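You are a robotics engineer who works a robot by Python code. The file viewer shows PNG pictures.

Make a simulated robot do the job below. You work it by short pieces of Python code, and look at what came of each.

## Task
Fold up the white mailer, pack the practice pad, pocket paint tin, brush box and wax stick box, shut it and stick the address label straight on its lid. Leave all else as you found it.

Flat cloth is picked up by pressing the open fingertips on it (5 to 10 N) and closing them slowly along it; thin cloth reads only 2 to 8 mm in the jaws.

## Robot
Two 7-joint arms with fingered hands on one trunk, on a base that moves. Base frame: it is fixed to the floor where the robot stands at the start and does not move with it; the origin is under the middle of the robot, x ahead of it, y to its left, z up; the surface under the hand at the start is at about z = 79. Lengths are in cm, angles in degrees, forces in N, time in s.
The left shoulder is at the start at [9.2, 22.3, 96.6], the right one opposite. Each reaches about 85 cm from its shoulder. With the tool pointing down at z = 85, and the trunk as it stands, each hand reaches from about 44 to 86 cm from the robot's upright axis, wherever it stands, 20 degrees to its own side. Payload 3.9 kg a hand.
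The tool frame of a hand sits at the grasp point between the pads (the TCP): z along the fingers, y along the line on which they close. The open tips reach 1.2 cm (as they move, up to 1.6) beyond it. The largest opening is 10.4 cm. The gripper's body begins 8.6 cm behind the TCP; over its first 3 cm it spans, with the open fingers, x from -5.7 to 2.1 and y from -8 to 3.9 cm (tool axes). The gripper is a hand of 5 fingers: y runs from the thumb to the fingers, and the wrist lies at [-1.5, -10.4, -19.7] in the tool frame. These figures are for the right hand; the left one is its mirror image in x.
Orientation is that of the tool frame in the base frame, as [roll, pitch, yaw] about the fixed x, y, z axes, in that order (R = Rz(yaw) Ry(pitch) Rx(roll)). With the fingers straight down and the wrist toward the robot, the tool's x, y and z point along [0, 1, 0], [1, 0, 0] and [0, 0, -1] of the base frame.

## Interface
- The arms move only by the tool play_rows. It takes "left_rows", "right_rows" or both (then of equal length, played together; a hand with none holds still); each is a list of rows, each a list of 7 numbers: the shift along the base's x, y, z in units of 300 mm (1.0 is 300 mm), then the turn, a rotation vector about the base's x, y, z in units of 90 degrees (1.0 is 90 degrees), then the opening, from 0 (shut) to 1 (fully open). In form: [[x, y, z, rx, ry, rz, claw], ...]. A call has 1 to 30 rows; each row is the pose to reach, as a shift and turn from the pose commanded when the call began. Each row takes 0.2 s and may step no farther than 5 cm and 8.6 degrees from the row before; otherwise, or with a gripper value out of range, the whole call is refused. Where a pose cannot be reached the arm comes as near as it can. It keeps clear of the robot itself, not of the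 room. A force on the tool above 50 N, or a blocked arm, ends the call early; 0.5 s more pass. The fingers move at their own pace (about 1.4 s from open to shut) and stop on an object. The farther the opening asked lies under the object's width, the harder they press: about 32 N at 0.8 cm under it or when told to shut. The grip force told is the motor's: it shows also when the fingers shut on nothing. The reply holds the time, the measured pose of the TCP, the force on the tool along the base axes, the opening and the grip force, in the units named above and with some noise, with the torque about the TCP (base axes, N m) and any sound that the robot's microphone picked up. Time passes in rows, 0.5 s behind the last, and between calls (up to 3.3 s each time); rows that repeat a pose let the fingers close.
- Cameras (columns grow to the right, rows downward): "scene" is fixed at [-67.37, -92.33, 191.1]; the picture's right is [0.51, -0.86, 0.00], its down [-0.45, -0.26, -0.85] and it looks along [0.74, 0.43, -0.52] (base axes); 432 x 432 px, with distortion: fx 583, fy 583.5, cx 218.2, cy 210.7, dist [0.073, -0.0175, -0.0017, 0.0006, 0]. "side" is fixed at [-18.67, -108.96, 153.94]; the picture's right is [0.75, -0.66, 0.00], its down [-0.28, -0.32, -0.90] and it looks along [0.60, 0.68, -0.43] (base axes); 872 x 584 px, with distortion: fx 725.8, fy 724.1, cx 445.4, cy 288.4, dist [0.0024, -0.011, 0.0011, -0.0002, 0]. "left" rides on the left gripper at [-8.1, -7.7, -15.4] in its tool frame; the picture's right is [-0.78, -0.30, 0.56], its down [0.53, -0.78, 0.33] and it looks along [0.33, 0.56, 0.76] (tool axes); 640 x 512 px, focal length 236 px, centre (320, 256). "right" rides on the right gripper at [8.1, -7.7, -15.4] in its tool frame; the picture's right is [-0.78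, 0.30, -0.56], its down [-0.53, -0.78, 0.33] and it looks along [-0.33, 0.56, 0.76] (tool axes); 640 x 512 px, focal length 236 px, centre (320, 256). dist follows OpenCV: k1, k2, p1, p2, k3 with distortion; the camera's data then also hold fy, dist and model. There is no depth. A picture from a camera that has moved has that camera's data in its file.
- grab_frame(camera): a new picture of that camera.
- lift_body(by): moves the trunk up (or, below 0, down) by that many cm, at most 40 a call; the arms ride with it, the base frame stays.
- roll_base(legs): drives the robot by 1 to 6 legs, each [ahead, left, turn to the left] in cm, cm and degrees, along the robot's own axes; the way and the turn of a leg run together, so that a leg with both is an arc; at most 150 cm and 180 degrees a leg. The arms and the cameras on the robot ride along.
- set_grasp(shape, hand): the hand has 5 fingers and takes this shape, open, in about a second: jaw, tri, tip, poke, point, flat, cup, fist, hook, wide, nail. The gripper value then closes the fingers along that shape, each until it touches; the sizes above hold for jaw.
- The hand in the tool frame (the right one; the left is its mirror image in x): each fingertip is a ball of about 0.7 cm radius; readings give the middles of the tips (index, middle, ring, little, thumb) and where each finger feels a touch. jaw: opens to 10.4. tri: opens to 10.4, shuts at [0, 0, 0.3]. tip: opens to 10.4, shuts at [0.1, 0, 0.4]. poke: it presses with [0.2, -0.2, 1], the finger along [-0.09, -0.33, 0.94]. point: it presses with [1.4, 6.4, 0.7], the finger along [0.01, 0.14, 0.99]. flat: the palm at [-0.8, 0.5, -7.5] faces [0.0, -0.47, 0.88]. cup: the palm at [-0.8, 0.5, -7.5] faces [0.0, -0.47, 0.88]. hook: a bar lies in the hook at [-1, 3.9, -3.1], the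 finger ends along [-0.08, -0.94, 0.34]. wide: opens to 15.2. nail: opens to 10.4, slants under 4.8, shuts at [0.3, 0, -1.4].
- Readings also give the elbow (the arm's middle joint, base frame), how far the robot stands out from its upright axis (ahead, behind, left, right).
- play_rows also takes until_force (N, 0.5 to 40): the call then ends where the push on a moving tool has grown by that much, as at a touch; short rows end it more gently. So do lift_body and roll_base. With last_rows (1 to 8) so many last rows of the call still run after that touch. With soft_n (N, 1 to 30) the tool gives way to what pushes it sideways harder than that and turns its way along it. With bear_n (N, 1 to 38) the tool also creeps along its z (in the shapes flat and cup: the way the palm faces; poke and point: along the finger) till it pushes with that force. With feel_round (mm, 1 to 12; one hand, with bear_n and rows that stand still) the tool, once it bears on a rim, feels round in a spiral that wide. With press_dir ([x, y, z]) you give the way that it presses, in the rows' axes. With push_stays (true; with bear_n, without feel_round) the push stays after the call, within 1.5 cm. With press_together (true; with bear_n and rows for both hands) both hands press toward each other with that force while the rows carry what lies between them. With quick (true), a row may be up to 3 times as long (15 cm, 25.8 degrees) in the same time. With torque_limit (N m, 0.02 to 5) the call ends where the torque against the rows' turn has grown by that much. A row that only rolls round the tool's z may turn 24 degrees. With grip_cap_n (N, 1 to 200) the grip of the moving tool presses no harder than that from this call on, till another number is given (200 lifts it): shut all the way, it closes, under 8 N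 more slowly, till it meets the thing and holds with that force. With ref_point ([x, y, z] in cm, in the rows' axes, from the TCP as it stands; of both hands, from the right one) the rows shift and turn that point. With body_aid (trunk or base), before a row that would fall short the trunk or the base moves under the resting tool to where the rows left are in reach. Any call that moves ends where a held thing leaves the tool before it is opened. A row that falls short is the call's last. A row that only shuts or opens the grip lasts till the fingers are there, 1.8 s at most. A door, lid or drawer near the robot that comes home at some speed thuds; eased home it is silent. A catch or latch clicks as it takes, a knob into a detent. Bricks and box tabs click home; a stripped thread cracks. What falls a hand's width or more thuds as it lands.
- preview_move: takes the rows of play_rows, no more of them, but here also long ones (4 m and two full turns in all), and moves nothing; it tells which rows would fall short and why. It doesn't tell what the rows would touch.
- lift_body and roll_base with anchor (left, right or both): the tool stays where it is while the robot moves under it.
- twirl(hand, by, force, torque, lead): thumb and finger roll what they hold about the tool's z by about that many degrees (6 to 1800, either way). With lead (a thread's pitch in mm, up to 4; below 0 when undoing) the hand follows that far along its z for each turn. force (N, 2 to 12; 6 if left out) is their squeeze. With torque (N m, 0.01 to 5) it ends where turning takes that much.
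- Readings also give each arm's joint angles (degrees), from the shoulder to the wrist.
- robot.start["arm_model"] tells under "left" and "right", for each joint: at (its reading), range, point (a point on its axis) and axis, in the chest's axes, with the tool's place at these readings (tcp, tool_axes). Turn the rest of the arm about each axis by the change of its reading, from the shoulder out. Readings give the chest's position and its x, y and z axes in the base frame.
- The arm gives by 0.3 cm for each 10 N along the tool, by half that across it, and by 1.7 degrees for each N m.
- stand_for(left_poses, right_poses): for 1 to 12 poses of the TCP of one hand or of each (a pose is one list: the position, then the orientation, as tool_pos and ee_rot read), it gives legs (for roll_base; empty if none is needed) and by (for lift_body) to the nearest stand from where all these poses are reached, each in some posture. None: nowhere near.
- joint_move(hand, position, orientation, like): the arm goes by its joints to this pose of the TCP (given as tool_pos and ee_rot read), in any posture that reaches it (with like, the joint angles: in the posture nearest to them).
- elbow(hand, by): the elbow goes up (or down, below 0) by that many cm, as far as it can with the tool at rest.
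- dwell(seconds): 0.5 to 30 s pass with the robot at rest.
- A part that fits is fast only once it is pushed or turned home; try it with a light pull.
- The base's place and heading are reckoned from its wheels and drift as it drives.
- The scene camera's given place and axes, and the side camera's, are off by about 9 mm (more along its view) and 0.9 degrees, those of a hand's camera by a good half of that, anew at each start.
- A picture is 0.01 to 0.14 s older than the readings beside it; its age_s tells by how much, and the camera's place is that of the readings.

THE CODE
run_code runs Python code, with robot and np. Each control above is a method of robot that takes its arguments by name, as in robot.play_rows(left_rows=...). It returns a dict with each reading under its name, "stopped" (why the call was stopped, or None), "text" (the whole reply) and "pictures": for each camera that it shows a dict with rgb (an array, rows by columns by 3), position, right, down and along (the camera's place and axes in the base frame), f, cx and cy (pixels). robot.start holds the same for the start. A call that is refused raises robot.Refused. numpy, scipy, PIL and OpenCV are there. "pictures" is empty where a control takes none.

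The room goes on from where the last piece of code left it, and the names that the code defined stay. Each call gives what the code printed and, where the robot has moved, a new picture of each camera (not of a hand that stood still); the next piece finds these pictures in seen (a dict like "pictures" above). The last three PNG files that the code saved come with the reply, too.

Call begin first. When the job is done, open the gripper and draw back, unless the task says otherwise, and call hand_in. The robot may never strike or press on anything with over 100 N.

Request:
begin()

```text
The code runs in /workdir/runs/start0.
t: 0.0
left_tool_pos: [57.2, 19.5, 107.5]
left_ee_rot: [180.0, 0.1, 90.0]
left_force: [0.2, 0.1, 0.0]
left_torque: [0.03, 0.0, 0.0]
left_width: 10.35
left_gripper_force: 0.0
left_shape: jaw
left_fingertips: [[-0.65, 5.86, 0.27], [1.08, 5.83, 0.37], [2.78, 5.97, 0.01], [4.26, 5.73, -1.95], [0.02, -5.88, 0.17]]
left_joint angles: [120.5, 32.2, -48.8, 87.5, 66.8, -115.4, 42.7]
left_elbow: [36.56, 38.3, 104.78]
right_tool_pos: [52.29, -21.51, 100.02]
right_ee_rot: [-179.9, 0.0, 89.9]
right_force: [0.5, 0.2, 0.0]
right_torque: [0.01, -0.03, -0.01]
right_width: 10.37
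right_gripper_force: 0.1
right_shape: jaw
right_fingertips: [[0.63, 5.83, 0.3], [-1.15, 5.85, 0.38], [-2.84, 5.89, 0.03], [-4.35, 5.74, -1.81], [-0.02, -5.89, 0.14]]
right_joint angles: [109.9, 43.7, -46.5, 109.0, -108.3, 114.1, -127.9]
right_elbow: [33.73, -44.08, 99.52]
trunk travel left (down, up): [-10.4, 28.7]
robot x, y, heading: [0.0, 0.17, -0.1]
stands out: [64.8, 44.4, 46.6, 51.9]
chest position: [5.66, -0.0, 97.71]
chest axes: [[0.9567, 0.0001, -0.2909], [0.0, 1.0, 0.0002], [0.2909, -0.0002, 0.9567]]
at 0 s; pictures: scene, right, left, side
```

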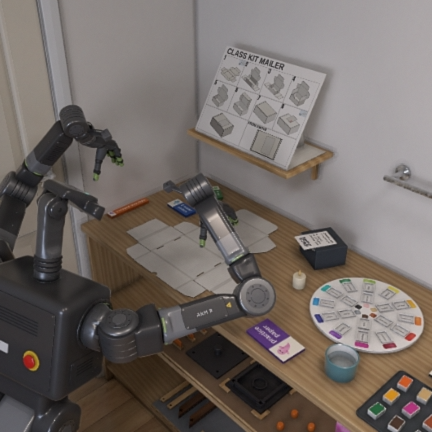

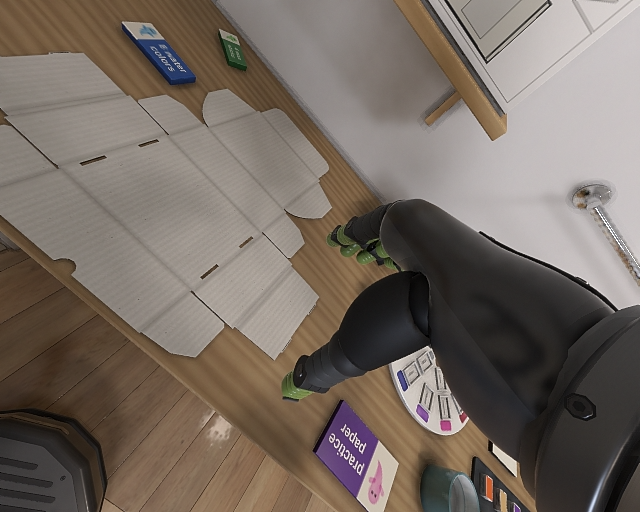

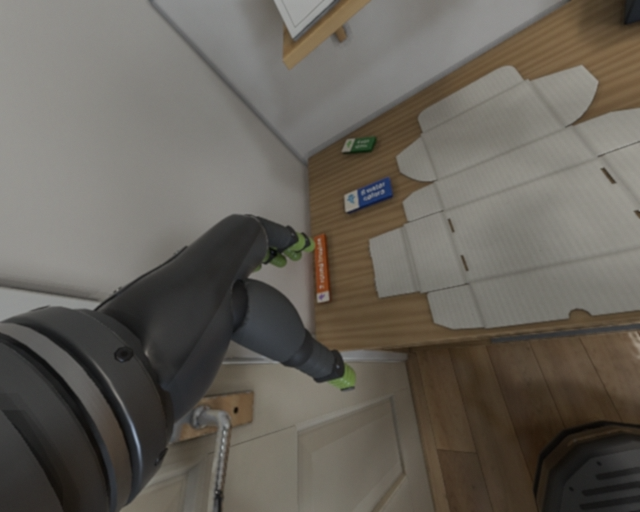

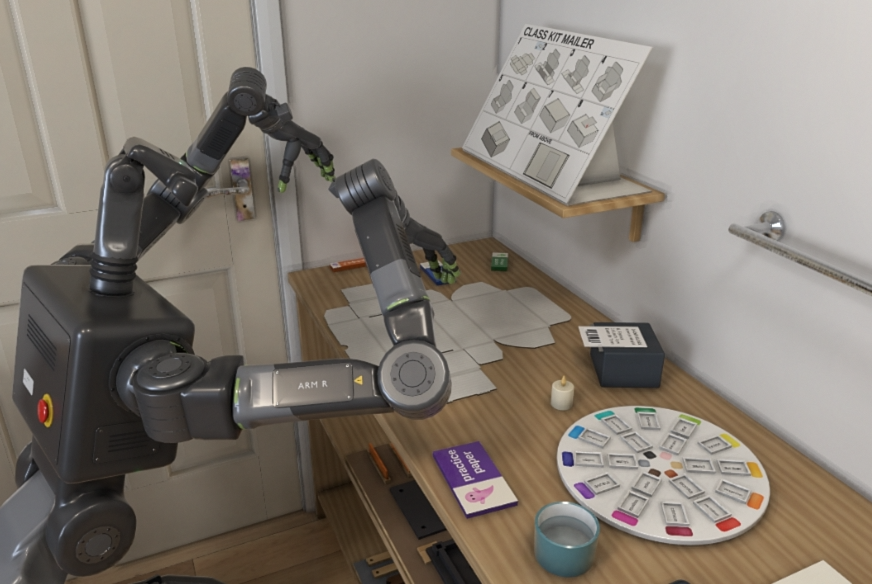

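```python
import numpy as np, cv2, json
from PIL import Image
S=robot.start
print(S.keys())
for k,v in S['pictures'].items():
    print(k,{kk:(vv if kk!='rgb' else vv.shape) for kk,vv in v.items()})
print(S['arm_model'])
def save(img,name,box=None,scale=1):
    a=img['rgb'] if isinstance(img,dict) else img
    a=np.asarray(a)
    if box is not None:
        x0,y0,x1,y1=box; a=a[y0:y1,x0:x1]
    if scale!=1: a=cv2.resize(a,None,fx=scale,fy=scale,interpolation=cv2.INTER_CUBIC)
    Image.fromarray(a).save(name)
save(S['pictures']['side'],'a.png',(450,10,670,220),5)
save(S['pictures']['scene'],'b.png',(185,35,335,180),6)
```

```text
dict_keys(['stopped', 'text', 't', 'left_tool_pos', 'left_ee_rot', 'left_force', 'left_torque', 'left_width', 'left_gripper_force', 'left_shape', 'left_fingertips', 'left_joint angles', 'left_elbow', 'right_tool_pos', 'right_ee_rot', 'right_force', 'right_torque', 'right_width', 'right_gripper_force', 'right_shape', 'right_fingertips', 'right_joint angles', 'right_elbow', 'trunk travel left (down, up)', 'robot x, y, heading', 'stands out', 'chest position', 'chest axes', 'pictures', 'arm_model'])
scene {'position': array([-67.37, -92.33, 191.1 ]), 'right': array([ 0.5054, -0.8629,  0.    ]), 'down': array([-0.4509, -0.2641, -0.8526]), 'along': array([ 0.7357,  0.4309, -0.5226]), 'f': 583.0, 'cx': 218.2, 'cy': 210.7, 'fy': 583.5, 'dist': array([ 0.073 , -0.0175, -0.0017,  0.0006,  0.    ]), 'model': 'radial', 'age_s': 0.069, 'rgb': (432, 432, 3)}
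right {'position': array([ 44.56, -13.54, 115.37]), 'right': array([ 0.297 , -0.7773,  0.5546]), 'down': array([-0.7778, -0.5338, -0.3317]), 'along': array([ 0.5539, -0.3329, -0.7632]), 'f': 235.9, 'cx': 320.0, 'cy': 256.0, 'age_s': 0.025, 'rgb': (512, 640, 3)}
left {'position': array([ 49.66,  11.52, 122.99]), 'right': array([-0.2973, -0.776 , -0.5563]), 'down': array([-0.7771,  0.5352, -0.3313]), 'along': array([ 0.5548,  0.3339, -0.7621]), 'f': 235.9, 'cx': 320.0, 'cy': 256.0, 'age_s': 0.027, 'rgb': (512, 640, 3)}
side {'position': array([ -18.67, -108.96,  153.94]), 'right': array([ 0.7501, -0.6613,  0.    ]), 'down': array([-0.2843, -0.3225, -0.9029]), 'along': array([ 0.5971,  0.6773, -0.4299]), 'f': 725.8, 'cx': 445.4, 'cy': 288.4, 'fy': 724.1, 'dist': array([ 0.0024, -0.011 ,  0.0011, -0.0002,  0.    ]), 'model': 'radial', 'age_s': 0.086, 'rgb': (584, 872, 3)}
{'left': {'at': [120.45, 32.24, -48.84, 87.47, 66.84, -115.42, 42.7], 'range': [[-66.0, 170.0], [-23.0, 147.0], [-147.0, 147.0], [2.0, 144.0], [-164.0, 164.0], [-115.0, 115.0], [-172.0, 172.0]], 'point': [[3.68, 15.38, -0.01], [3.68, 22.33, -0.01], [10.84, 27.57, 4.23], [27.55, 38.53, 15.65], [29.41, 33.73, 24.08], [30.28, 21.14, 40.31], [34.73, 21.14, 37.08]], 'axis': [[-0.0001, -1.0, 0.0002], [-0.5096, 0.0002, 0.8604], [-0.7278, -0.5336, -0.4309], [0.6857, -0.5568, -0.4688], [-0.0424, 0.6124, -0.7894], [-0.3983, -0.735, -0.5488], [-0.8094, 0.0001, 0.5873]], 'slides': [False, False, False, False, False, False, False], 'tcp': [46.05, 19.63, 24.52], 'tool_axes': [[0.0, 1.0, -0.0002], [0.9561, 0.0001, 0.293], [0.293, -0.0002, -0.9561]]}, 'right': {'at': [109.93, 43.68, -46.45, 108.99, -108.29, 114.07, -127.92], 'range': [[-66.0, 170.0], [-23.0, 147.0], [-147.0, 147.0], [2.0, 144.0], [-164.0, 164.0], [-115.0,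 115.0], [-172.0, 172.0]], 'point': [[3.68, -15.33, 0.0], [3.68, -22.28, 0.0], [10.35, -29.07, 2.45], [26.39, -43.86, 9.79], [27.82, -37.85, 17.51], [27.81, -23.04, 31.76], [32.27, -23.04, 28.53]], 'axis': [[-0.0001, -1.0, 0.0002], [0.3438, -0.0002, -0.939], [0.679, -0.6907, 0.2488], [-0.6961, -0.4981, 0.5171], [-0.0004, 0.7205, 0.6934], [-0.4633, 0.6144, -0.6387], [0.8093, -0.0003, -0.5874]], 'slides': [False, False, False, False, False, False, False], 'tcp': [43.58, -21.54, 15.96], 'tool_axes': [[0.0002, 1.0, -0.0003], [0.9561, 0.0, 0.2929], [0.2929, -0.0004, -0.9561]]}}
at 0 s; pictures: a.png, b.png
```

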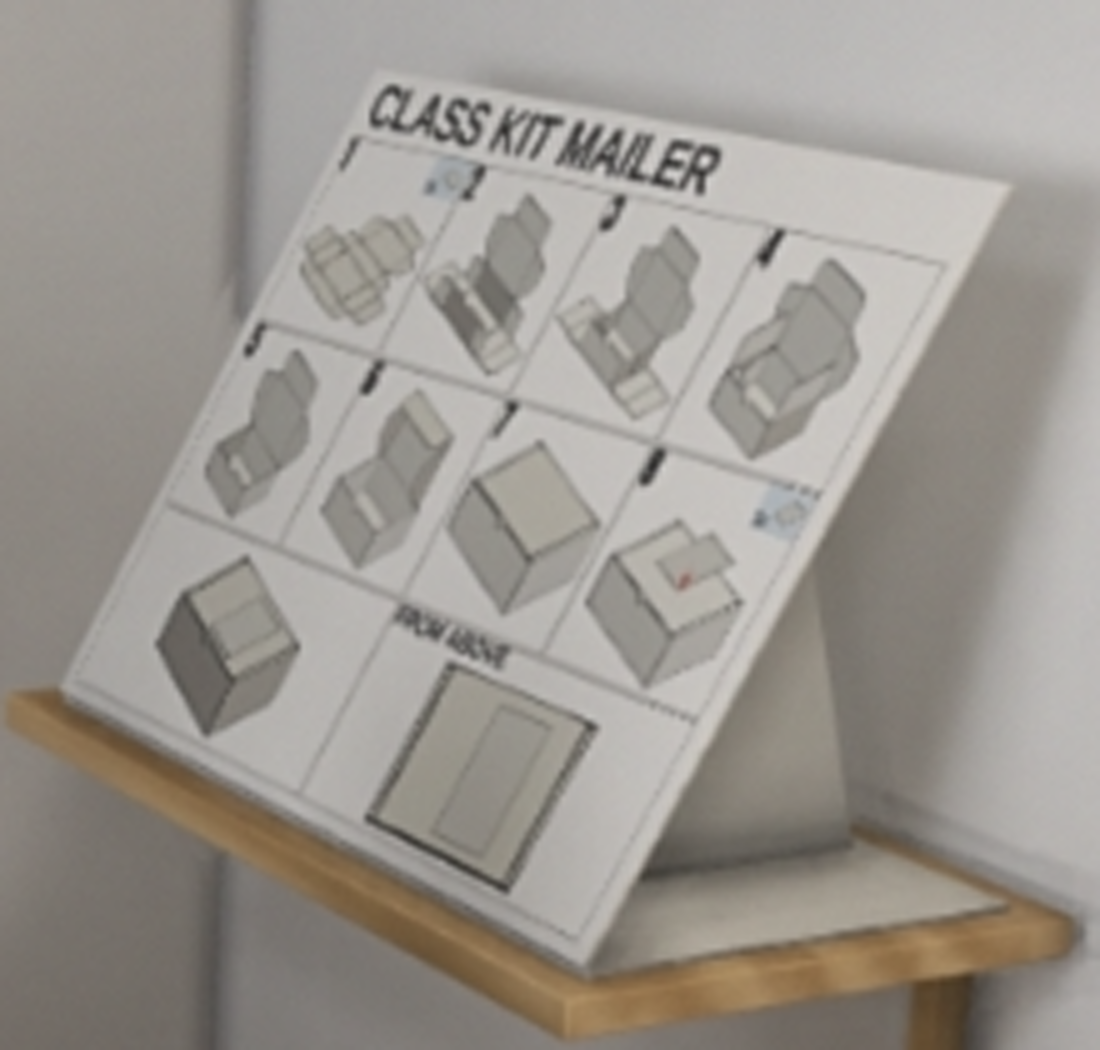

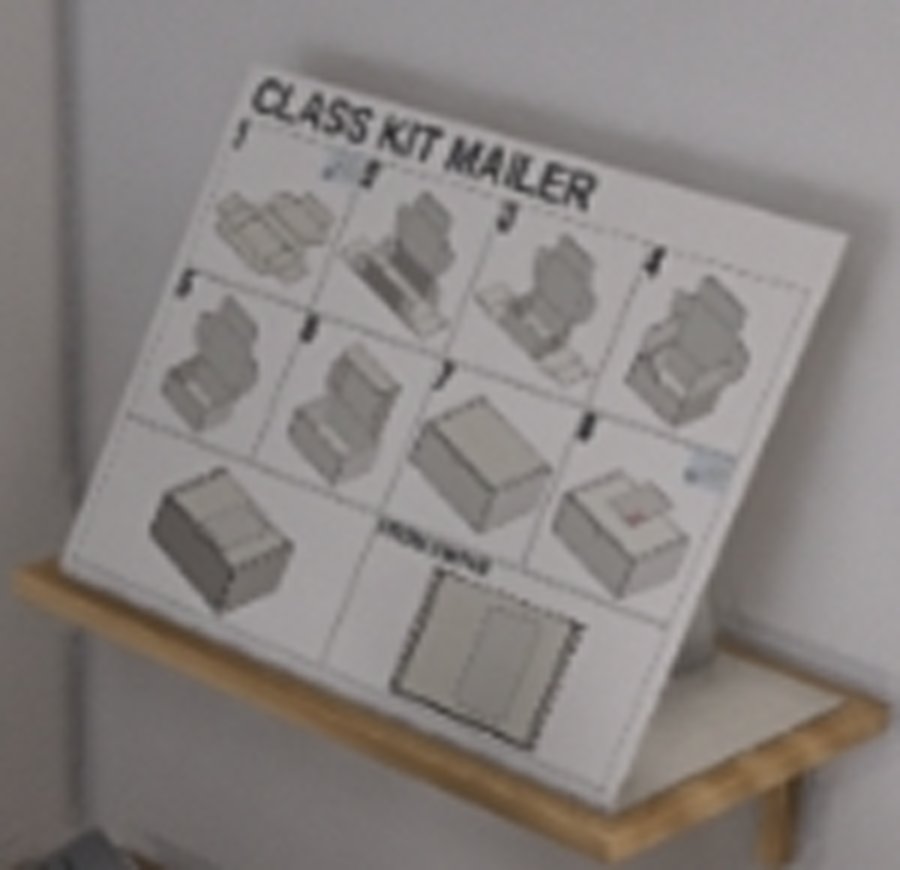

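```python
lib = r'''
import numpy as np, cv2, time
from PIL import Image
from scipy.spatial.transform import Rotation as Rot, Slerp
np.set_printoptions(precision=2,suppress=True,linewidth=160)
def save(img,name,box=None,scale=1):
    a=img['rgb'] if isinstance(img,dict) else img
    a=np.asarray(a)
    if box is not None:
        x0,y0,x1,y1=box; a=a[y0:y1,x0:x1]
    if scale!=1: a=cv2.resize(a,None,fx=scale,fy=scale,interpolation=cv2.INTER_CUBIC)
    Image.fromarray(a).save(name)
def proj(cam,P):
    P=np.asarray(P,float); d=P-np.asarray(cam['position'])
    X=d@np.asarray(cam['right']);Y=d@np.asarray(cam['down']);Z=d@np.asarray(cam['along'])
    Z=np.where(Z<1e-3,np.nan,Z)
    x=X/Z;y=Y/Z
    if 'dist' in cam and cam['dist'] is not None:
        k1,k2,p1,p2,k3=cam['dist']; r2=x*x+y*y
        k=1+k1*r2+k2*r2*r2+k3*r2**3
        x,y=x*k+2*p1*x*y+p2*(r2+2*x*x), y*k+p1*(r2+2*y*y)+2*p2*x*y
    return np.stack([cam['cx']+cam['f']*x,cam['cy']+cam.get('fy',cam['f'])*y],-1)
def ray(cam,uv):
    u,v=uv
    x=(u-cam['cx'])/cam['f'];y=(v-cam['cy'])/cam.get('fy',cam['f'])
    if 'dist' in cam and cam['dist'] is not None:
        K=np.array([[cam['f'],0,cam['cx']],[0,cam['fy'],cam['cy']],[0,0,1.]])
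        x,y=cv2.undistortPoints(np.array([[[u,v]]],float),K,np.array(cam['dist']))[0,0]
    d=x*np.asarray(cam['right'])+y*np.asarray(cam['down'])+np.asarray(cam['along'])
    return np.asarray(cam['position'],float),d/np.linalg.norm(d)
def onz(cam,uv,z=79.):
    o,d=ray(cam,uv); return o+d*(z-o[2])/d[2]
def onplane(cam,uv,p,n):
    o,d=ray(cam,uv); p=np.asarray(p,float);n=np.asarray(n,float); return o+d*((p-o)@n)/(d@n)
def tri(obs):
    A=np.zeros((3,3));b=np.zeros(3);R=[]
    for cam,uv in obs:
        o,d=ray(cam,uv);M=np.eye(3)-np.outer(d,d);A+=M;b+=M@o;R.append((o,M))
    p=np.linalg.solve(A,b)
    return p,[round(float(np.linalg.norm(M@(p-o))),2) for o,M in R]
def planeview(cam,o,eu,ev,w,h,s=10):
    uu,vv=np.meshgrid(np.arange(int(w*s))/s,np.arange(int(h*s))/s)
    P=np.asarray(o,float)+uu[...,None]*np.asarray(eu,float)+vv[...,None]*np.asarray(ev,float)
    m=np.nan_to_num(proj(cam,P),nan=-100).astype(np.float32)
    return cv2.remap(np.ascontiguousarray(cam['rgb']),m[...,0],m[...,1],cv2.INTER_CUBIC)
def top(cam,z=79.,xr=(30,100),yr=(-50,50),s=10,grid=5,name=None):
    im=planeview(cam,[xr[1],yr[1],z],[0,-1,0],[-1,0,0],yr[1]-yr[0],xr[1]-xr[0],s)
    if grid:
        ov=im.copy()
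        for x in np.arange(np.ceil(xr[0]/grid)*grid,xr[1]+.01,grid):
            r=int(round((xr[1]-x)*s));cv2.line(ov,(0,r),(im.shape[1],r),(0,255,255),1)
        for y in np.arange(np.ceil(yr[0]/grid)*grid,yr[1]+.01,grid):
            c=int(round((yr[1]-y)*s));cv2.line(ov,(c,0),(c,im.shape[0]),(0,255,255),1)
        im=cv2.addWeighted(ov,.3,im,.7,0)
        for x in np.arange(np.ceil(xr[0]/grid)*grid,xr[1]+.01,grid):
            r=int(round((xr[1]-x)*s));cv2.putText(im,'%g'%x,(2,r-2),0,.4,(255,0,0),1)
        for y in np.arange(np.ceil(yr[0]/grid)*grid,yr[1]+.01,grid):
            c=int(round((yr[1]-y)*s));cv2.putText(im,'%g'%y,(c+2,12),0,.4,(255,0,0),1)
    if name: Image.fromarray(im).save(name)
    return im
'''
open('lib.py','w').write(lib); exec(lib)
P0=S['pictures']
top(P0['right'],name='a.png');top(P0['left'],name='b.png');top(P0['side'],yr=(-70,50),name='c.png',s=9)
```

```text
at 0 s; pictures: a.png, b.png, c.png
```

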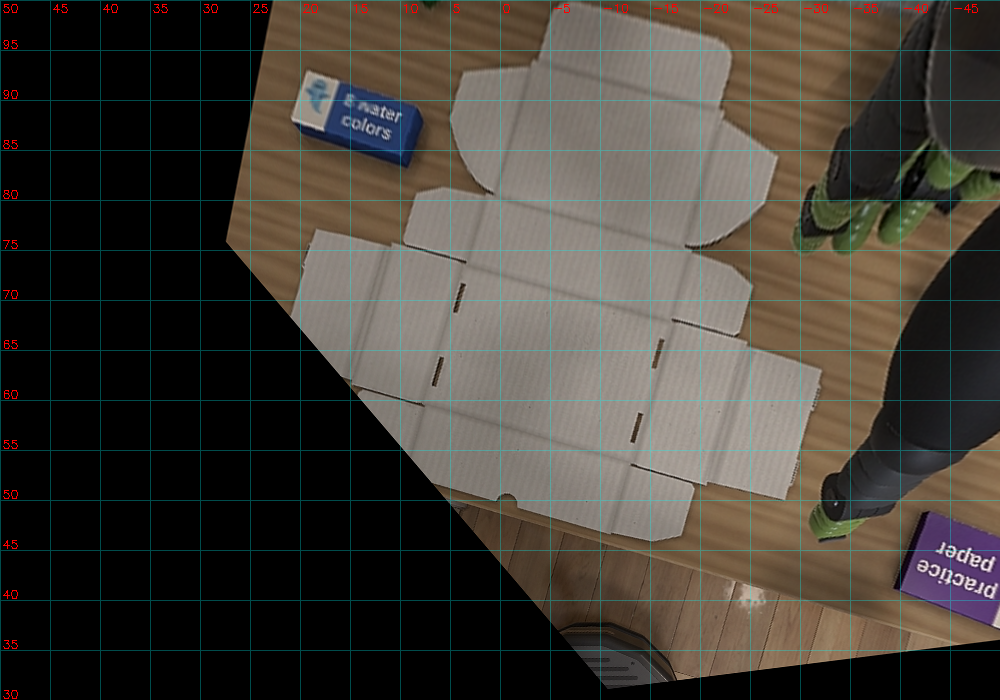

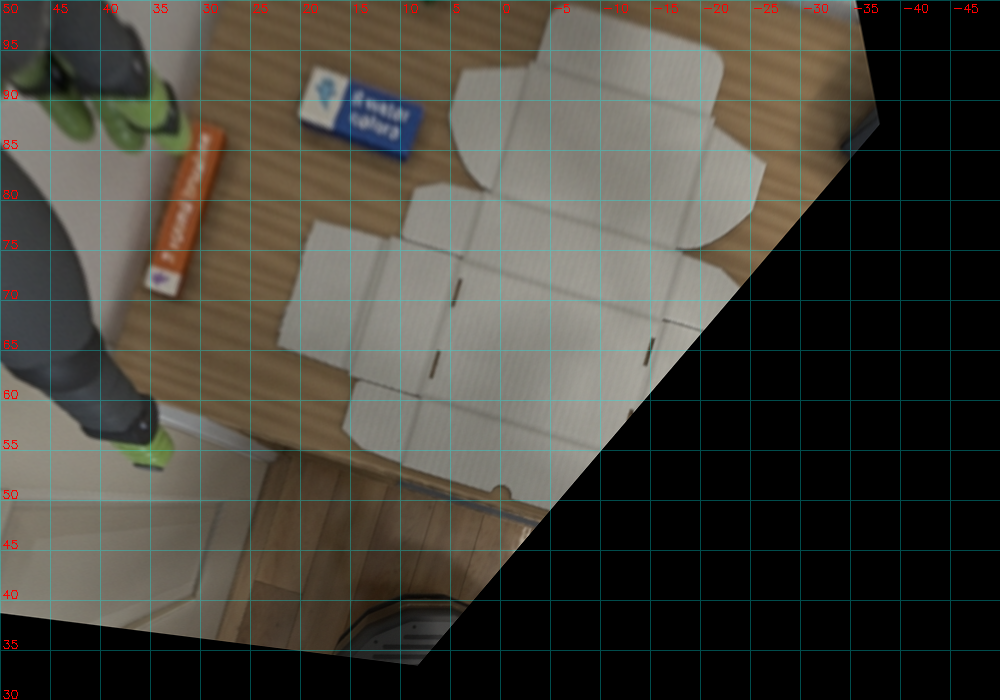

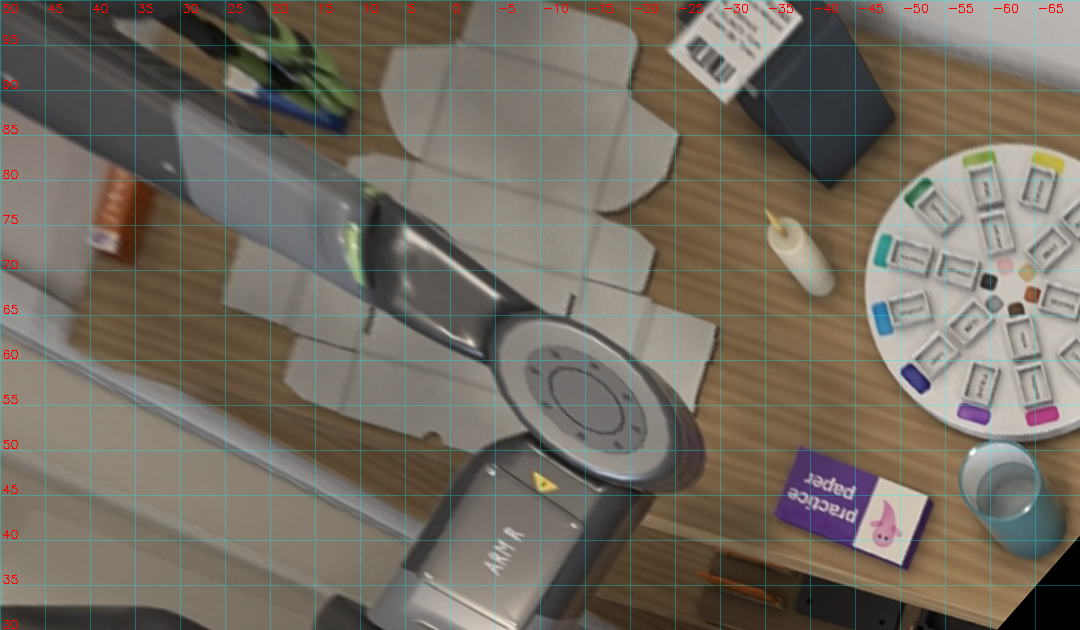

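```python
lib2 = r'''
ST={'r':robot.start}
CMD={}
def rd(): return ST['r']
def Rm(e): return Rot.from_euler('xyz',e,degrees=True)
def pose(h,r=None):
    r=r or ST['r']; return np.array(r[h+'_tool_pos'],float),Rm(r[h+'_ee_rot'])
def brief(r,hs=('left','right')):
    for h in hs:
        print(h,'p',r[h+'_tool_pos'],'e',r[h+'_ee_rot'],'F',r[h+'_force'],'w',r[h+'_width'],'g',r[h+'_gripper_force'],'j',r[h+'_joint angles'])
    if r['stopped']: print('STOPPED',r['stopped'])
def upd(r):
    ST['r']=r; return r
'''
open('lib2.py','w').write(lib2); exec(lib2)
sd,sc=P0['side'],P0['scene']
cs=[(450+375/5,10+70/5),(450+1015/5,10+185/5),(450+590/5,10+970/5),(450+62/5,10+692/5)]
cc=[(185+255/6,35+65/6),(185+850/6,35+235/6),(185+615/6,35+808/6),(185+62/6,35+568/6)]
card=[]
for a,b in zip(cs,cc):
    p,e=tri([(sd,a),(sc,b)]);print(p,e);card.append(p)
print(tri([(sd,(566,217)),(sc,(287,178)),(P0['right'],(493,140))]))
print(tri([(sd,(452,152)),(sc,(187,131)),(P0['left'],(285,60))]))
r=robot.dwell(seconds=0.5);print(r['text'])
```

```text
[ 99.39   0.99 137.9 ] [1.2, 1.2]
[ 88.92 -37.37 137.78] [1.15, 1.15]
[ 75.86 -32.82 112.24] [1.14, 1.14]
[ 86.63   6.04 112.5 ] [1.31, 1.31]
(array([ 77.01, -31.96, 109.36]), [1.01, 1.59, 0.65])
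(array([ 88.88,  11.47, 110.14]), [1.23, 1.33, 0.21])
t: 0.5
left_tool_pos: [57.18, 19.52, 107.48]
left_ee_rot: [180.0, 0.1, 90.0]
left_force: [0.0, -0.2, 0.5]
left_mean force: [0.15, 0.23, -0.12]
left_torque: [0.0, -0.01, 0.01]
left_width: 10.35
left_gripper_force: 0.1
left_shape: jaw
left_fingertips: [[-0.65, 5.86, 0.27], [1.08, 5.83, 0.37], [2.78, 5.97, 0.01], [4.26, 5.73, -1.95], [0.02, -5.88, 0.17]]
left_joint angles: [120.4, 32.3, -48.8, 87.5, 66.9, -115.5, 42.7]
left_elbow: [36.56, 38.3, 104.78]
right_tool_pos: [52.26, -21.5, 100.0]
right_ee_rot: [-179.9, 0.0, 89.9]
right_force: [-0.2, 0.0, 0.4]
right_mean force: [0.14, 0.1, -0.28]
right_torque: [-0.03, -0.04, -0.01]
right_width: 10.37
right_gripper_force: 0.0
right_shape: jaw
right_fingertips: [[0.63, 5.83, 0.3], [-1.15, 5.85, 0.38], [-2.84, 5.89, 0.03], [-4.35, 5.74, -1.81], [-0.02, -5.89, 0.14]]
right_joint angles: [109.9, 43.7, -46.4, 109.0, -108.2, 114.1, -127.9]
right_elbow: [33.73, -44.08, 99.52]
trunk travel left (down, up): [-10.4, 28.7]
robot x, y, heading: [0.0, 0.17, -0.1]
stands out: [64.8, 44.4, 46.6, 51.9]
chest position: [5.66, -0.0, 97.71]
chest axes: [[0.9568, 0.0001, -0.2909], [0.0, 1.0, 0.0002], [0.2909, -0.0002, 0.9568]]
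at 1 s; pictures: scene, side
```

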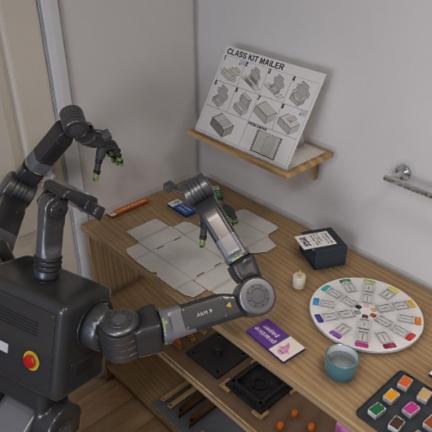

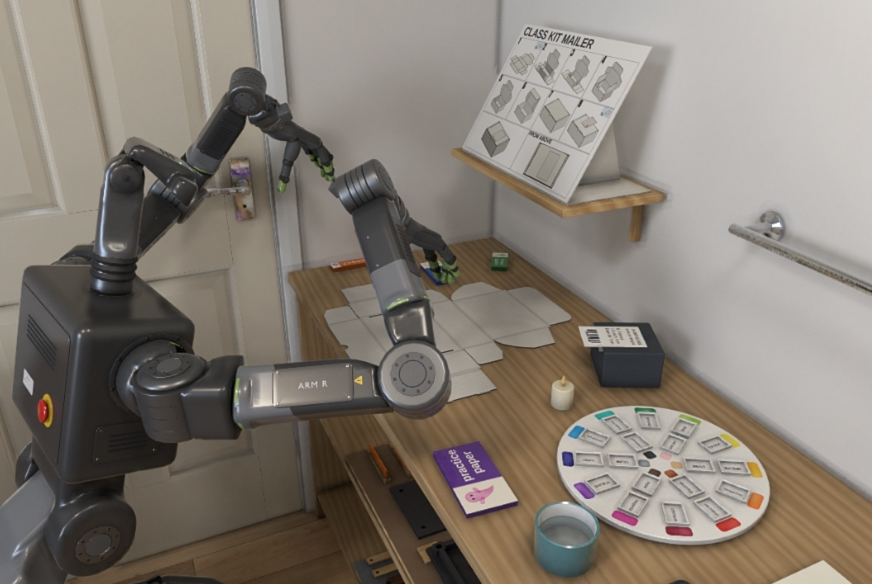

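```python
lib3 = r'''
CAMP={'right':np.array([8.1,-7.7,-15.4]),'left':np.array([-8.1,-7.7,-15.4])}
def _camR(h):
    c=robot.start['pictures'][h]; p,R=pose(h,robot.start)
    M=np.stack([c['right'],c['down'],c['along']],1)
    return R.inv()*Rot.from_matrix(M)
CAMR={h:_camR(h) for h in ('left','right')}
OPEN={'left':1.0,'right':1.0}
def sync(h=None):
    for k in ([h] if h else ['left','right']): CMD[k]=pose(k)
def frame(z,y):
    z=np.array(z,float);z/=np.linalg.norm(z);y=np.array(y,float);y-=z*(y@z);y/=np.linalg.norm(y)
    return Rot.from_matrix(np.stack([np.cross(y,z),y,z],1))
def lookpose(h,cpos,target,roll=0,up=(0,0,1)):
    a=np.array(target,float)-cpos;a/=np.linalg.norm(a)
    Rc=frame(a,-np.array(up,float))*Rot.from_euler('z',roll,degrees=True)
    R=Rc*CAMR[h].inv()
    return np.array(cpos,float)-R.apply(CAMP[h]),R
def torow(h,p,R,o,base=None):
    p0,R0=base or CMD[h]
    return [float(v) for v in (np.asarray(p,float)-p0)/30]+[float(v) for v in (R*R0.inv()).as_rotvec(degrees=True)/90]+[float(np.clip(o,0,1))]
def nsteps(a,b,step,ang):
    return max(1,int(np.ceil(max(np.linalg.norm(np.asarray(b[0],float)-a[0])/step,np.degrees((b[1]*a[1].inv()).magnitude())/ang)-1e-6)))
def lerp(a,b,t):
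    return np.asarray(a[0],float)*(1-t)+np.asarray(b[0],float)*t, Rot.from_rotvec((b[1]*a[1].inv()).as_rotvec()*t)*a[1]
def preview(h,wps):
    rows=[torow(h,p,R,OPEN[h]) for p,R in wps]
    r=robot.preview_move(**{h+'_rows':rows}); print(r['text']); return r
def play(paths,**kw):
    """paths: {hand:[(p,R,o),...]} absolute"""
    n=len(next(iter(paths.values()))); r=None
    for i in range(0,n,30):
        a={h+'_rows':[torow(h,*x) for x in v[i:i+30]] for h,v in paths.items()}
        r=upd(robot.play_rows(**a,**kw))
        for h,v in paths.items():
            x=v[i:i+30][-1]; OPEN[h]=x[2]
            p,R=pose(h)
            if r['stopped'] or 'bear_n' in kw or 'soft_n' in kw or np.linalg.norm(p-x[0])>1.2: CMD[h]=(p,R)
            else: CMD[h]=(np.array(x[0],float),x[1])
        extra(r)
        if r['stopped']: break
    return r
_KEYS=('t:','left_','right_','trunk travel','robot x','stands out','chest ')
def extra(r):
    for l in r['text'].split('\n'):
        if l.strip() and not l.startswith(_KEYS): print('  >>',l)
        elif l.startswith(('left_','right_')) and 'touch' in l.split(':')[0]: print('  >>',l)
def path(h,wps,step=3.,ang=6.,hold=0):
    cur=CMD[h];oc=OPEN[h];out=[]
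    for w in wps:
        p=cur[0] if w[0] is None else np.array(w[0],float); R=cur[1] if len(w)<2 or w[1] is None else w[1]
        o=oc if len(w)<3 or w[2] is None else w[2]
        n=nsteps(cur,(p,R),step,ang)
        for i in range(1,n+1): out.append((*lerp(cur,(p,R),i/n),oc+(o-oc)*i/n))
        cur=(p,R);oc=o
    return out+[out[-1]]*hold
def go(h,p=None,R=None,o=None,step=3.,ang=6.,hold=0,**kw):
    return play({h:path(h,[(p,R,o)],step,ang,hold)},**kw)
def via(h,wps,step=3.,ang=6.,hold=0,**kw):
    return play({h:path(h,wps,step,ang,hold)},**kw)
def both(lw,rw,step=3.,ang=6.,hold=0,**kw):
    L=[];Rr=[];cl=(*CMD['left'],OPEN['left']);cr=(*CMD['right'],OPEN['right'])
    def fill(w,c):
        w=list(w)+[None]*(3-len(w)); return (c[0] if w[0] is None else np.array(w[0],float),c[1] if w[1] is None else w[1],c[2] if w[2] is None else w[2])
    for a,b in zip(lw,rw):
        a=fill(a,cl);b=fill(b,cr);n=max(nsteps(cl,a,step,ang),nsteps(cr,b,step,ang))
        for i in range(1,n+1):
            L.append((*lerp(cl,a,i/n),cl[2]+(a[2]-cl[2])*i/n));Rr.append((*lerp(cr,b,i/n),cr[2]+(b[2]-cr[2])*i/n))
        cl,cr=a,b
    return play({'left':L+[L[-1]]*hold,'right':Rr+[Rr[-1]]*hold},**kw)
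def jmove(h,p,R,like=None):
    kw={} if like is None else {'like':[float(v) for v in like]}
    r=upd(robot.joint_move(hand=h,position=[float(v) for v in p],orientation=[float(v) for v in R.as_euler('xyz',degrees=True)],**kw));sync(h);extra(r);return r
def grab(c):
    r=robot.grab_frame(camera=c); return r['pictures'][c]
def shape(h,s):
    r=upd(robot.set_grasp(shape=s,hand=h));OPEN[h]=1.0;extra(r);return r
'''
open('lib3.py','w').write(lib3); exec(lib3)
upd(r);sync()
cc_=np.mean(card,0); n=np.cross(card[1]-card[0],card[3]-card[0]);n/=np.linalg.norm(n)
if n[0]>0:n=-n
print(cc_,n)
for roll in (0,20,40,-20):
    p,R=lookpose('right',cc_+n*27,cc_,roll)
    print(roll,p,R.as_euler('xyz',degrees=True),'tcp dist',(p-cc_)@n,'wrist',p+R.apply([-1.5,-10.4,-19.7]))
    preview('right',[(p,R)])
```

```text
[ 87.7  -15.79 125.1 ] [-0.85  0.23  0.47]
0 [ 79.05 -13.48 125.95] [147.21 -38.94  77.73] tcp dist 8.294246928876735 wrist [ 58.37 -17.21 133.51]
every row is in reach
right fingertips at the last pose, as now bent (base frame): [[83.6, -15.9, 128.8], [83.5, -17.2, 127.7], [82.9, -18.7, 126.9], [81.3, -20.5, 127.1], [74.7, -10.5, 123.5]]
20 [ 79.45 -12.35 126.13] [148.24 -56.53  67.43] tcp dist 8.294246928876742 wrist [ 57.78 -14.43 131.1 ]
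every row is in reach
right fingertips at the last pose, as now bent (base frame): [[83.3, -16.2, 128.4], [83.1, -17.1, 126.9], [82.4, -18.2, 125.7], [80.6, -19.6, 125.3], [75.9, -8.0, 124.5]]
40 [ 80.   -11.41 126.65] [161.1  -73.37  46.11] tcp dist 8.294246928876749 wrist [ 57.87 -11.01 129.59]
every row is in reach
right fingertips at the last pose, as now bent (base frame): [[83.0, -16.3, 127.9], [82.8, -16.7, 126.2], [82.1, -17.3, 124.7], [80.1, -18.2, 123.8], [77.4, -6.2, 126.2]]
-20 [ 78.84 -14.65 126.15] [149.7  -21.47  86.  ] tcp dist 8.294246928876731 wrist [ 59.57 -19.02 136.54]
right hand would fall short: row 1 (row 1: the arm is stretched; short by 1.8 cm and 2.0 degrees; the last pose is in reach with the trunk moved by 5.0 cm; with body_aid the robot looks for a place from which the rows are in reach)
right fingertips at the last pose, as now bent (base frame): [[83.9, -15.5, 129.1], [83.9, -17.1, 128.4], [83.6, -18.8, 128.1], [82.3, -20.6, 129.0], [73.9, -13.2, 123.4]]
at 1 s; pictures: scene, side
```

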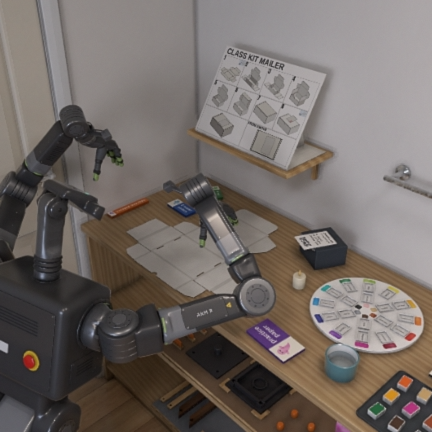

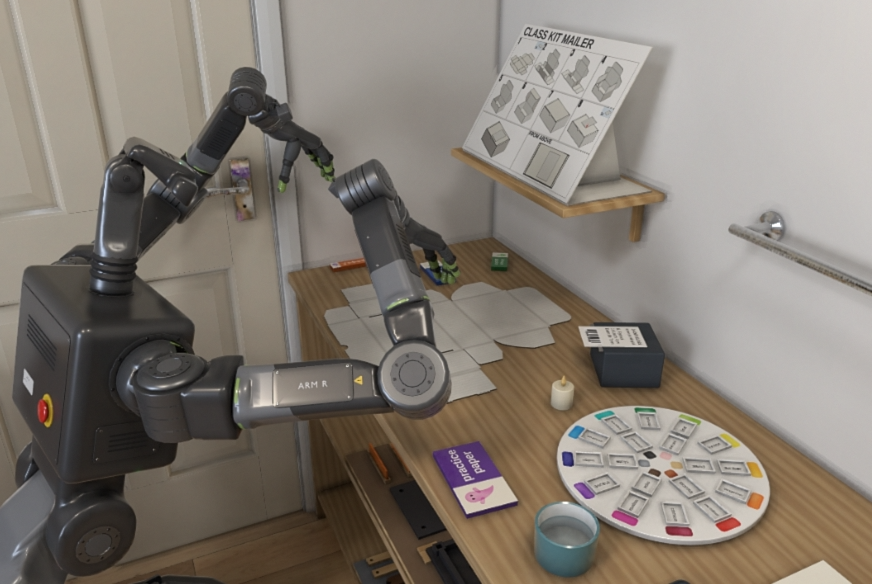

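```python
shape('right','fist')
eu=(card[1]-card[0]);eu/=np.linalg.norm(eu); ev=np.cross(eu,n); 
if ev[2]>0: ev=-ev
cp=cc_+n*28+eu*6
p,R=lookpose('right',cp,cc_+eu*10+ev*0,0)
print(p,(p-cc_)@n)
r=via('right',[([58,-20,120],None),(p,R)],step=4,ang=8);brief(r)
c=grab('right')
im=planeview(c,card[0]-eu*2-ev*2,eu,ev,44,33,28);save(im,'a.png')
```

```text
[ 75.86 -21.3  126.48] 9.451301851294934
  >> right joints allow a turn about the tool's z of: [30.0, -50.0]
left p [57.18, 19.55, 107.49] e [180.0, 0.1, 90.0] F [0.2, 0.9, 0.0] w 10.35 g 0.2 j [120.4, 32.3, -48.9, 87.6, 66.9, -115.5, 42.8]
right p [75.88, -21.42, 126.65] e [146.6, -38.9, 68.8] F [0.0, -0.7, -0.1] w 0.0 g 0.1 j [141.6, 23.1, -77.9, 50.3, -124.4, 67.9, -104.3]
at 6 s; pictures: scene, right, side, a.png
```

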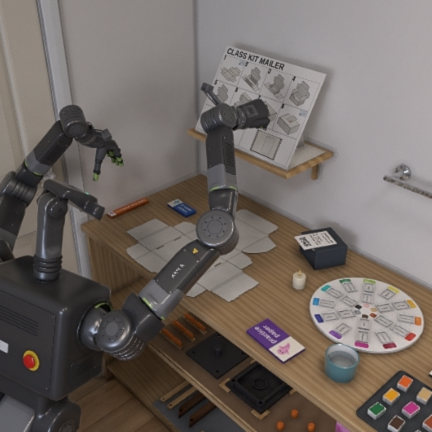

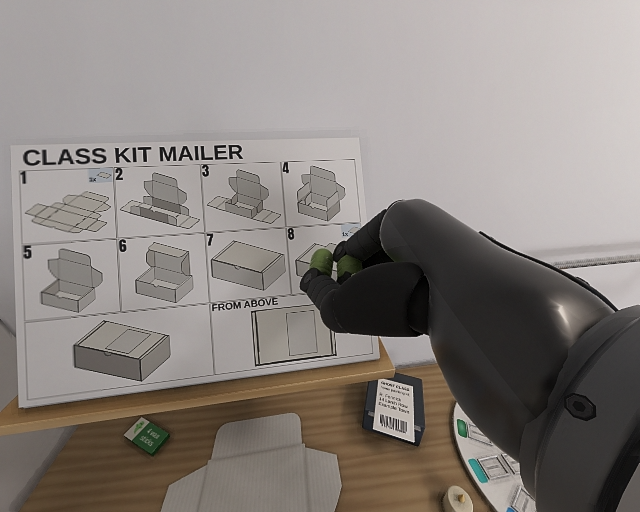

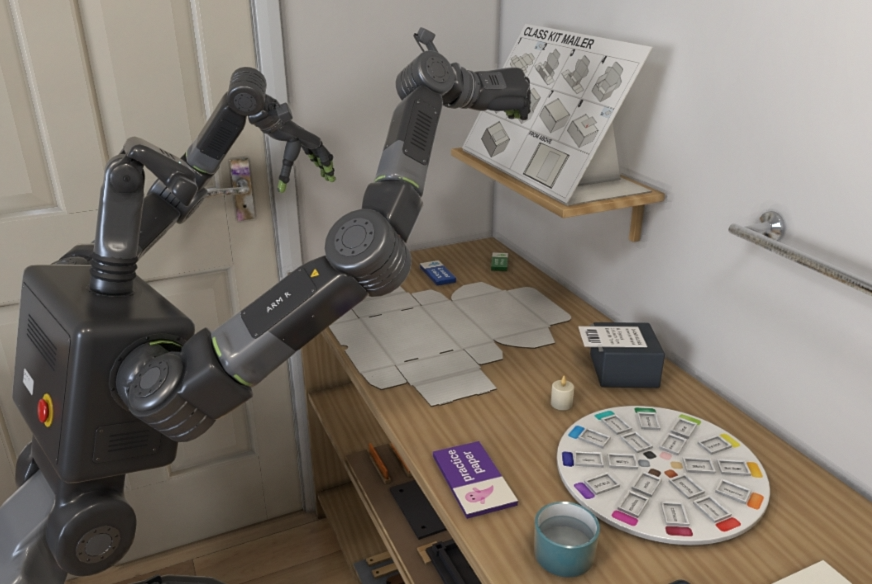

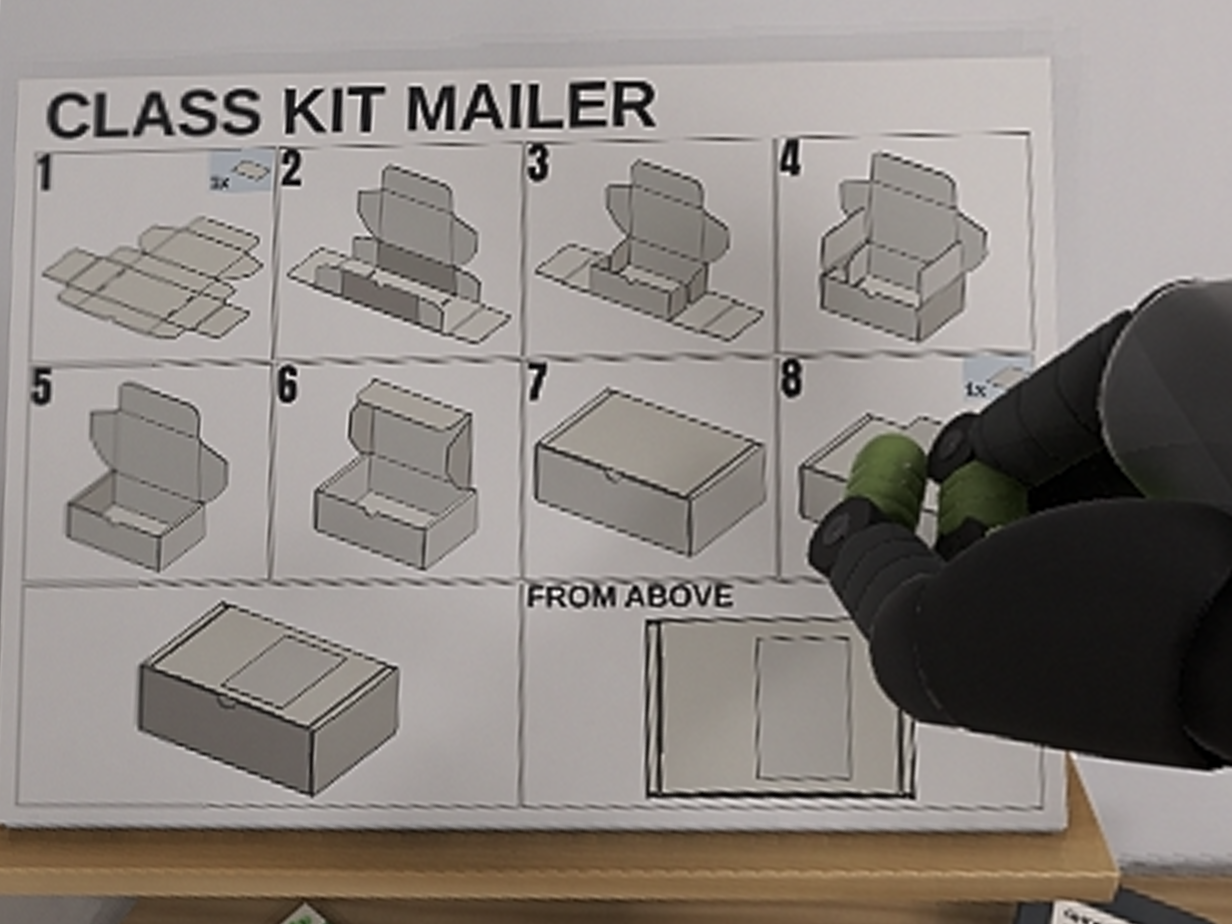

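```python
cp=cc_+n*26+eu*14+ev*5
p,R=lookpose('right',cp,cc_+eu*20+ev*7,0)
print(p,(p-cc_)@n)
r=via('right',[(p,R)],step=3,ang=6);brief(r,['right'])
c=grab('right')
im=planeview(c,card[0]+eu*16+ev*8,eu,ev,25,22,45);save(im,'a.png')
save(seen['side'],'b.png',(300,220,700,440),3)
```

```text
[ 71.74 -29.82 120.14] 7.988720920194666
  >> right joints allow a turn about the tool's z of: [60.0, -50.0]
right p [71.76, -29.98, 120.49] e [151.8, -38.8, 59.7] F [0.0, 0.7, -0.3] w 0.0 g 0.0 j [137.8, 40.5, -77.2, 72.3, -126.4, 76.0, -96.9]
at 8 s; pictures: scene, right, side, a.png, b.png
```

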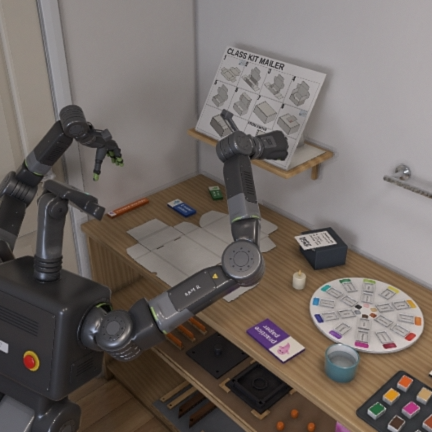

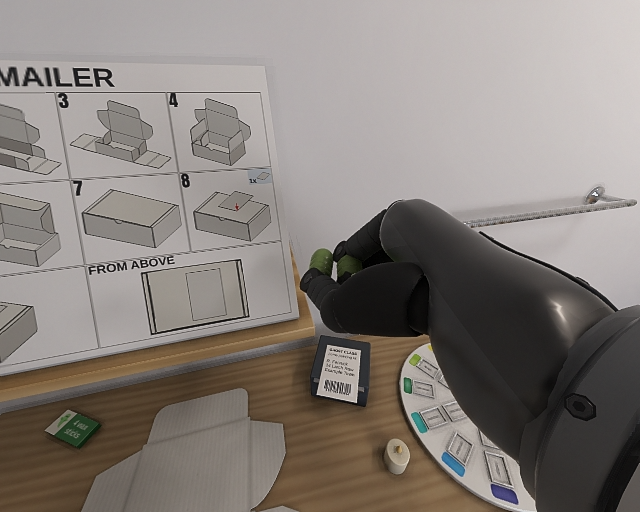

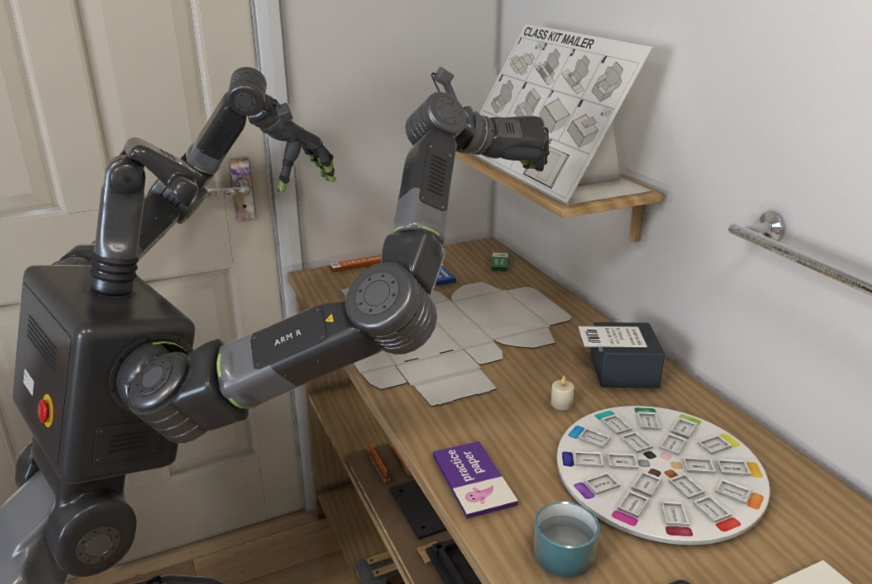

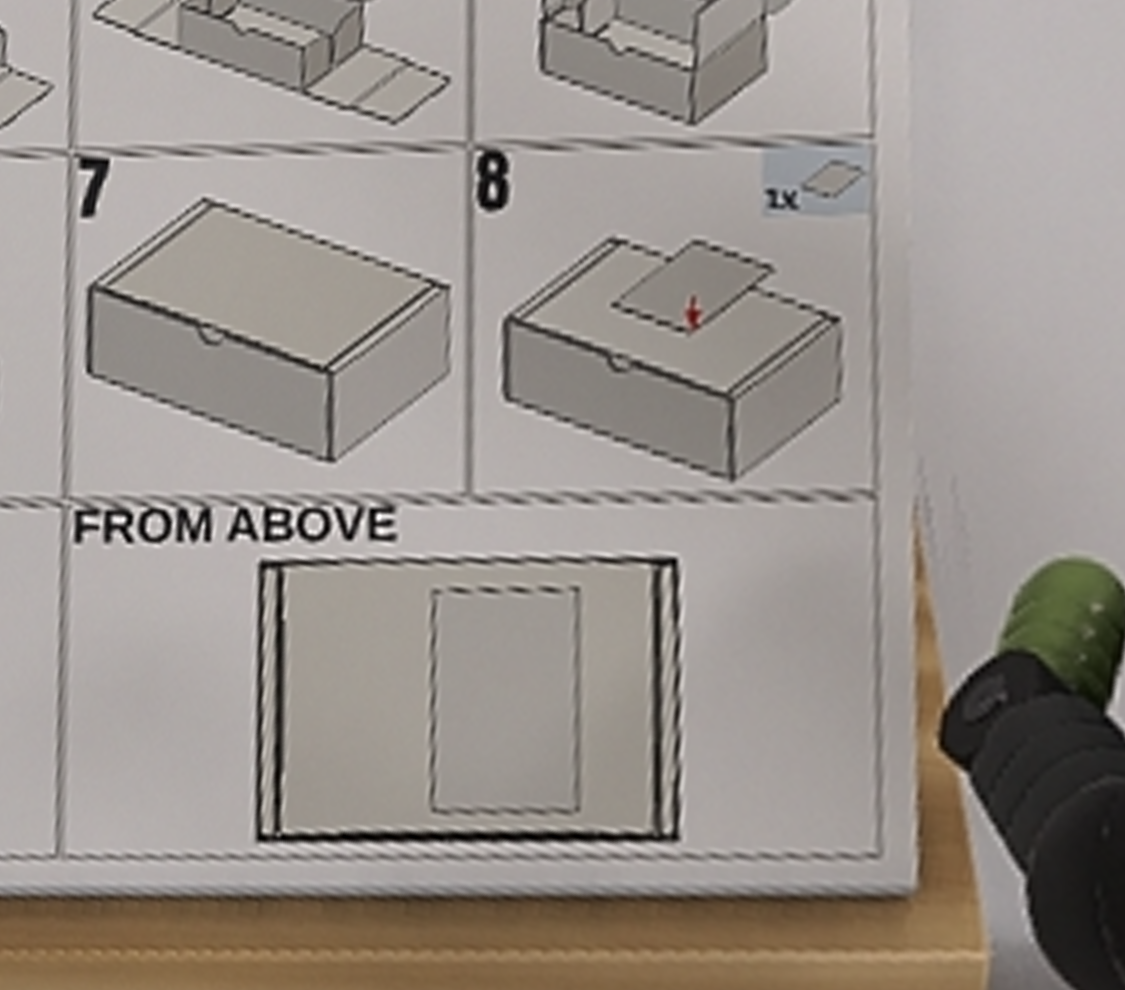

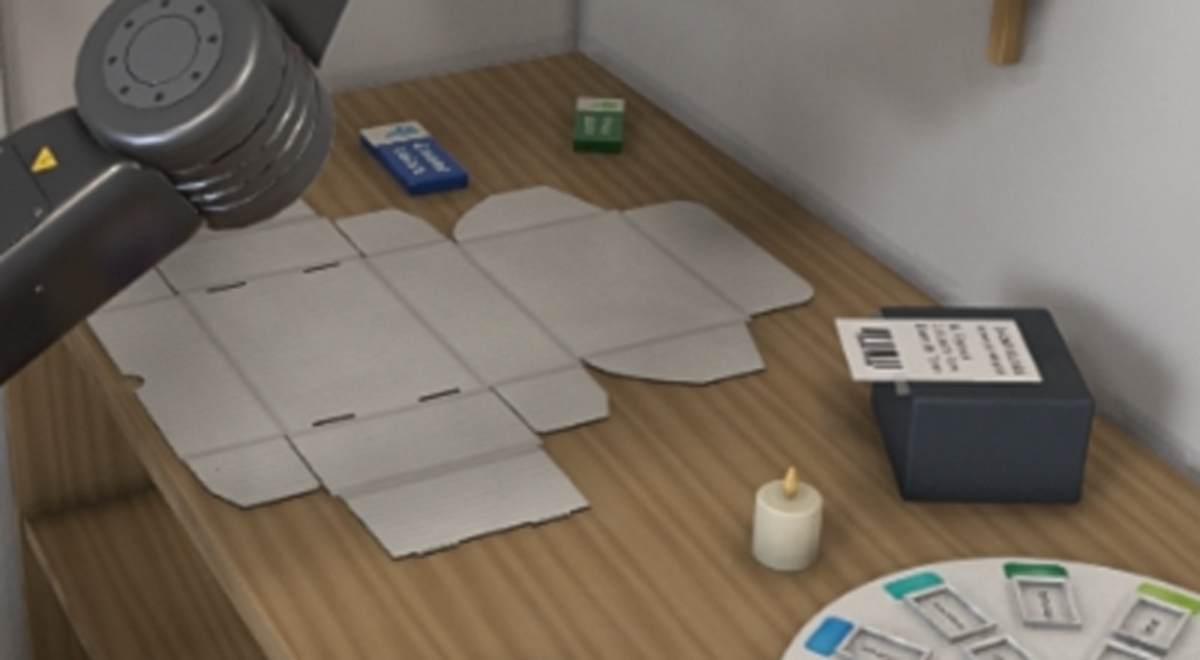

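```python
SH=[]
def shot(h):
    c=grab(h); SH.append((h,c,pose(h))); return c
SH.append(('right',P0['right'],pose('right',S)));SH.append(('left',P0['left'],pose('left',S)))
Rdown=Rm([180,0,90])
r=via('right',[([58,-25,116],None)],step=4,ang=8)
tests=[([50,-10,118],[66,-12,79],0),([62,-18,108],[66,-18,79],0),([45,-15,103],[60,-15,79],0)]
for cp,t,ro in tests:
    p,R=lookpose('right',np.array(cp,float),t,ro,up=(1,-0.28,0))
    print(p,R.as_euler('xyz',degrees=True));preview('right',[(p,R)])
```

```text
>> right joints allow a turn about the tool's z of: [280.0, -70.0]
[54.   -9.97 99.4 ] [-163.29  -33.78   47.92]
every row is in reach
right fingertips at the last pose, as now bent (base frame): [[53.0, -12.9, 104.6], [52.0, -13.7, 103.8], [50.8, -14.8, 103.5], [50.1, -15.7, 103.1], [56.3, -10.9, 101.8]]
[ 61.22 -17.08  89.01] [-149.44  -25.34   41.76]
every row is in reach
right fingertips at the last pose, as now bent (base frame): [[61.5, -20.2, 94.2], [60.3, -21.0, 93.6], [59.1, -22.1, 93.5], [58.4, -23.1, 93.3], [64.0, -18.0, 90.7]]
[ 52.1  -13.94  85.38] [-169.79  -42.83   50.99]
every row is in reach
right fingertips at the last pose, as now bent (base frame): [[50.2, -17.1, 90.2], [49.4, -17.9, 89.2], [48.3, -18.9, 88.6], [47.6, -19.8, 88.0], [53.9, -15.0, 88.1]]
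at 9 s; pictures: scene, right, side
```

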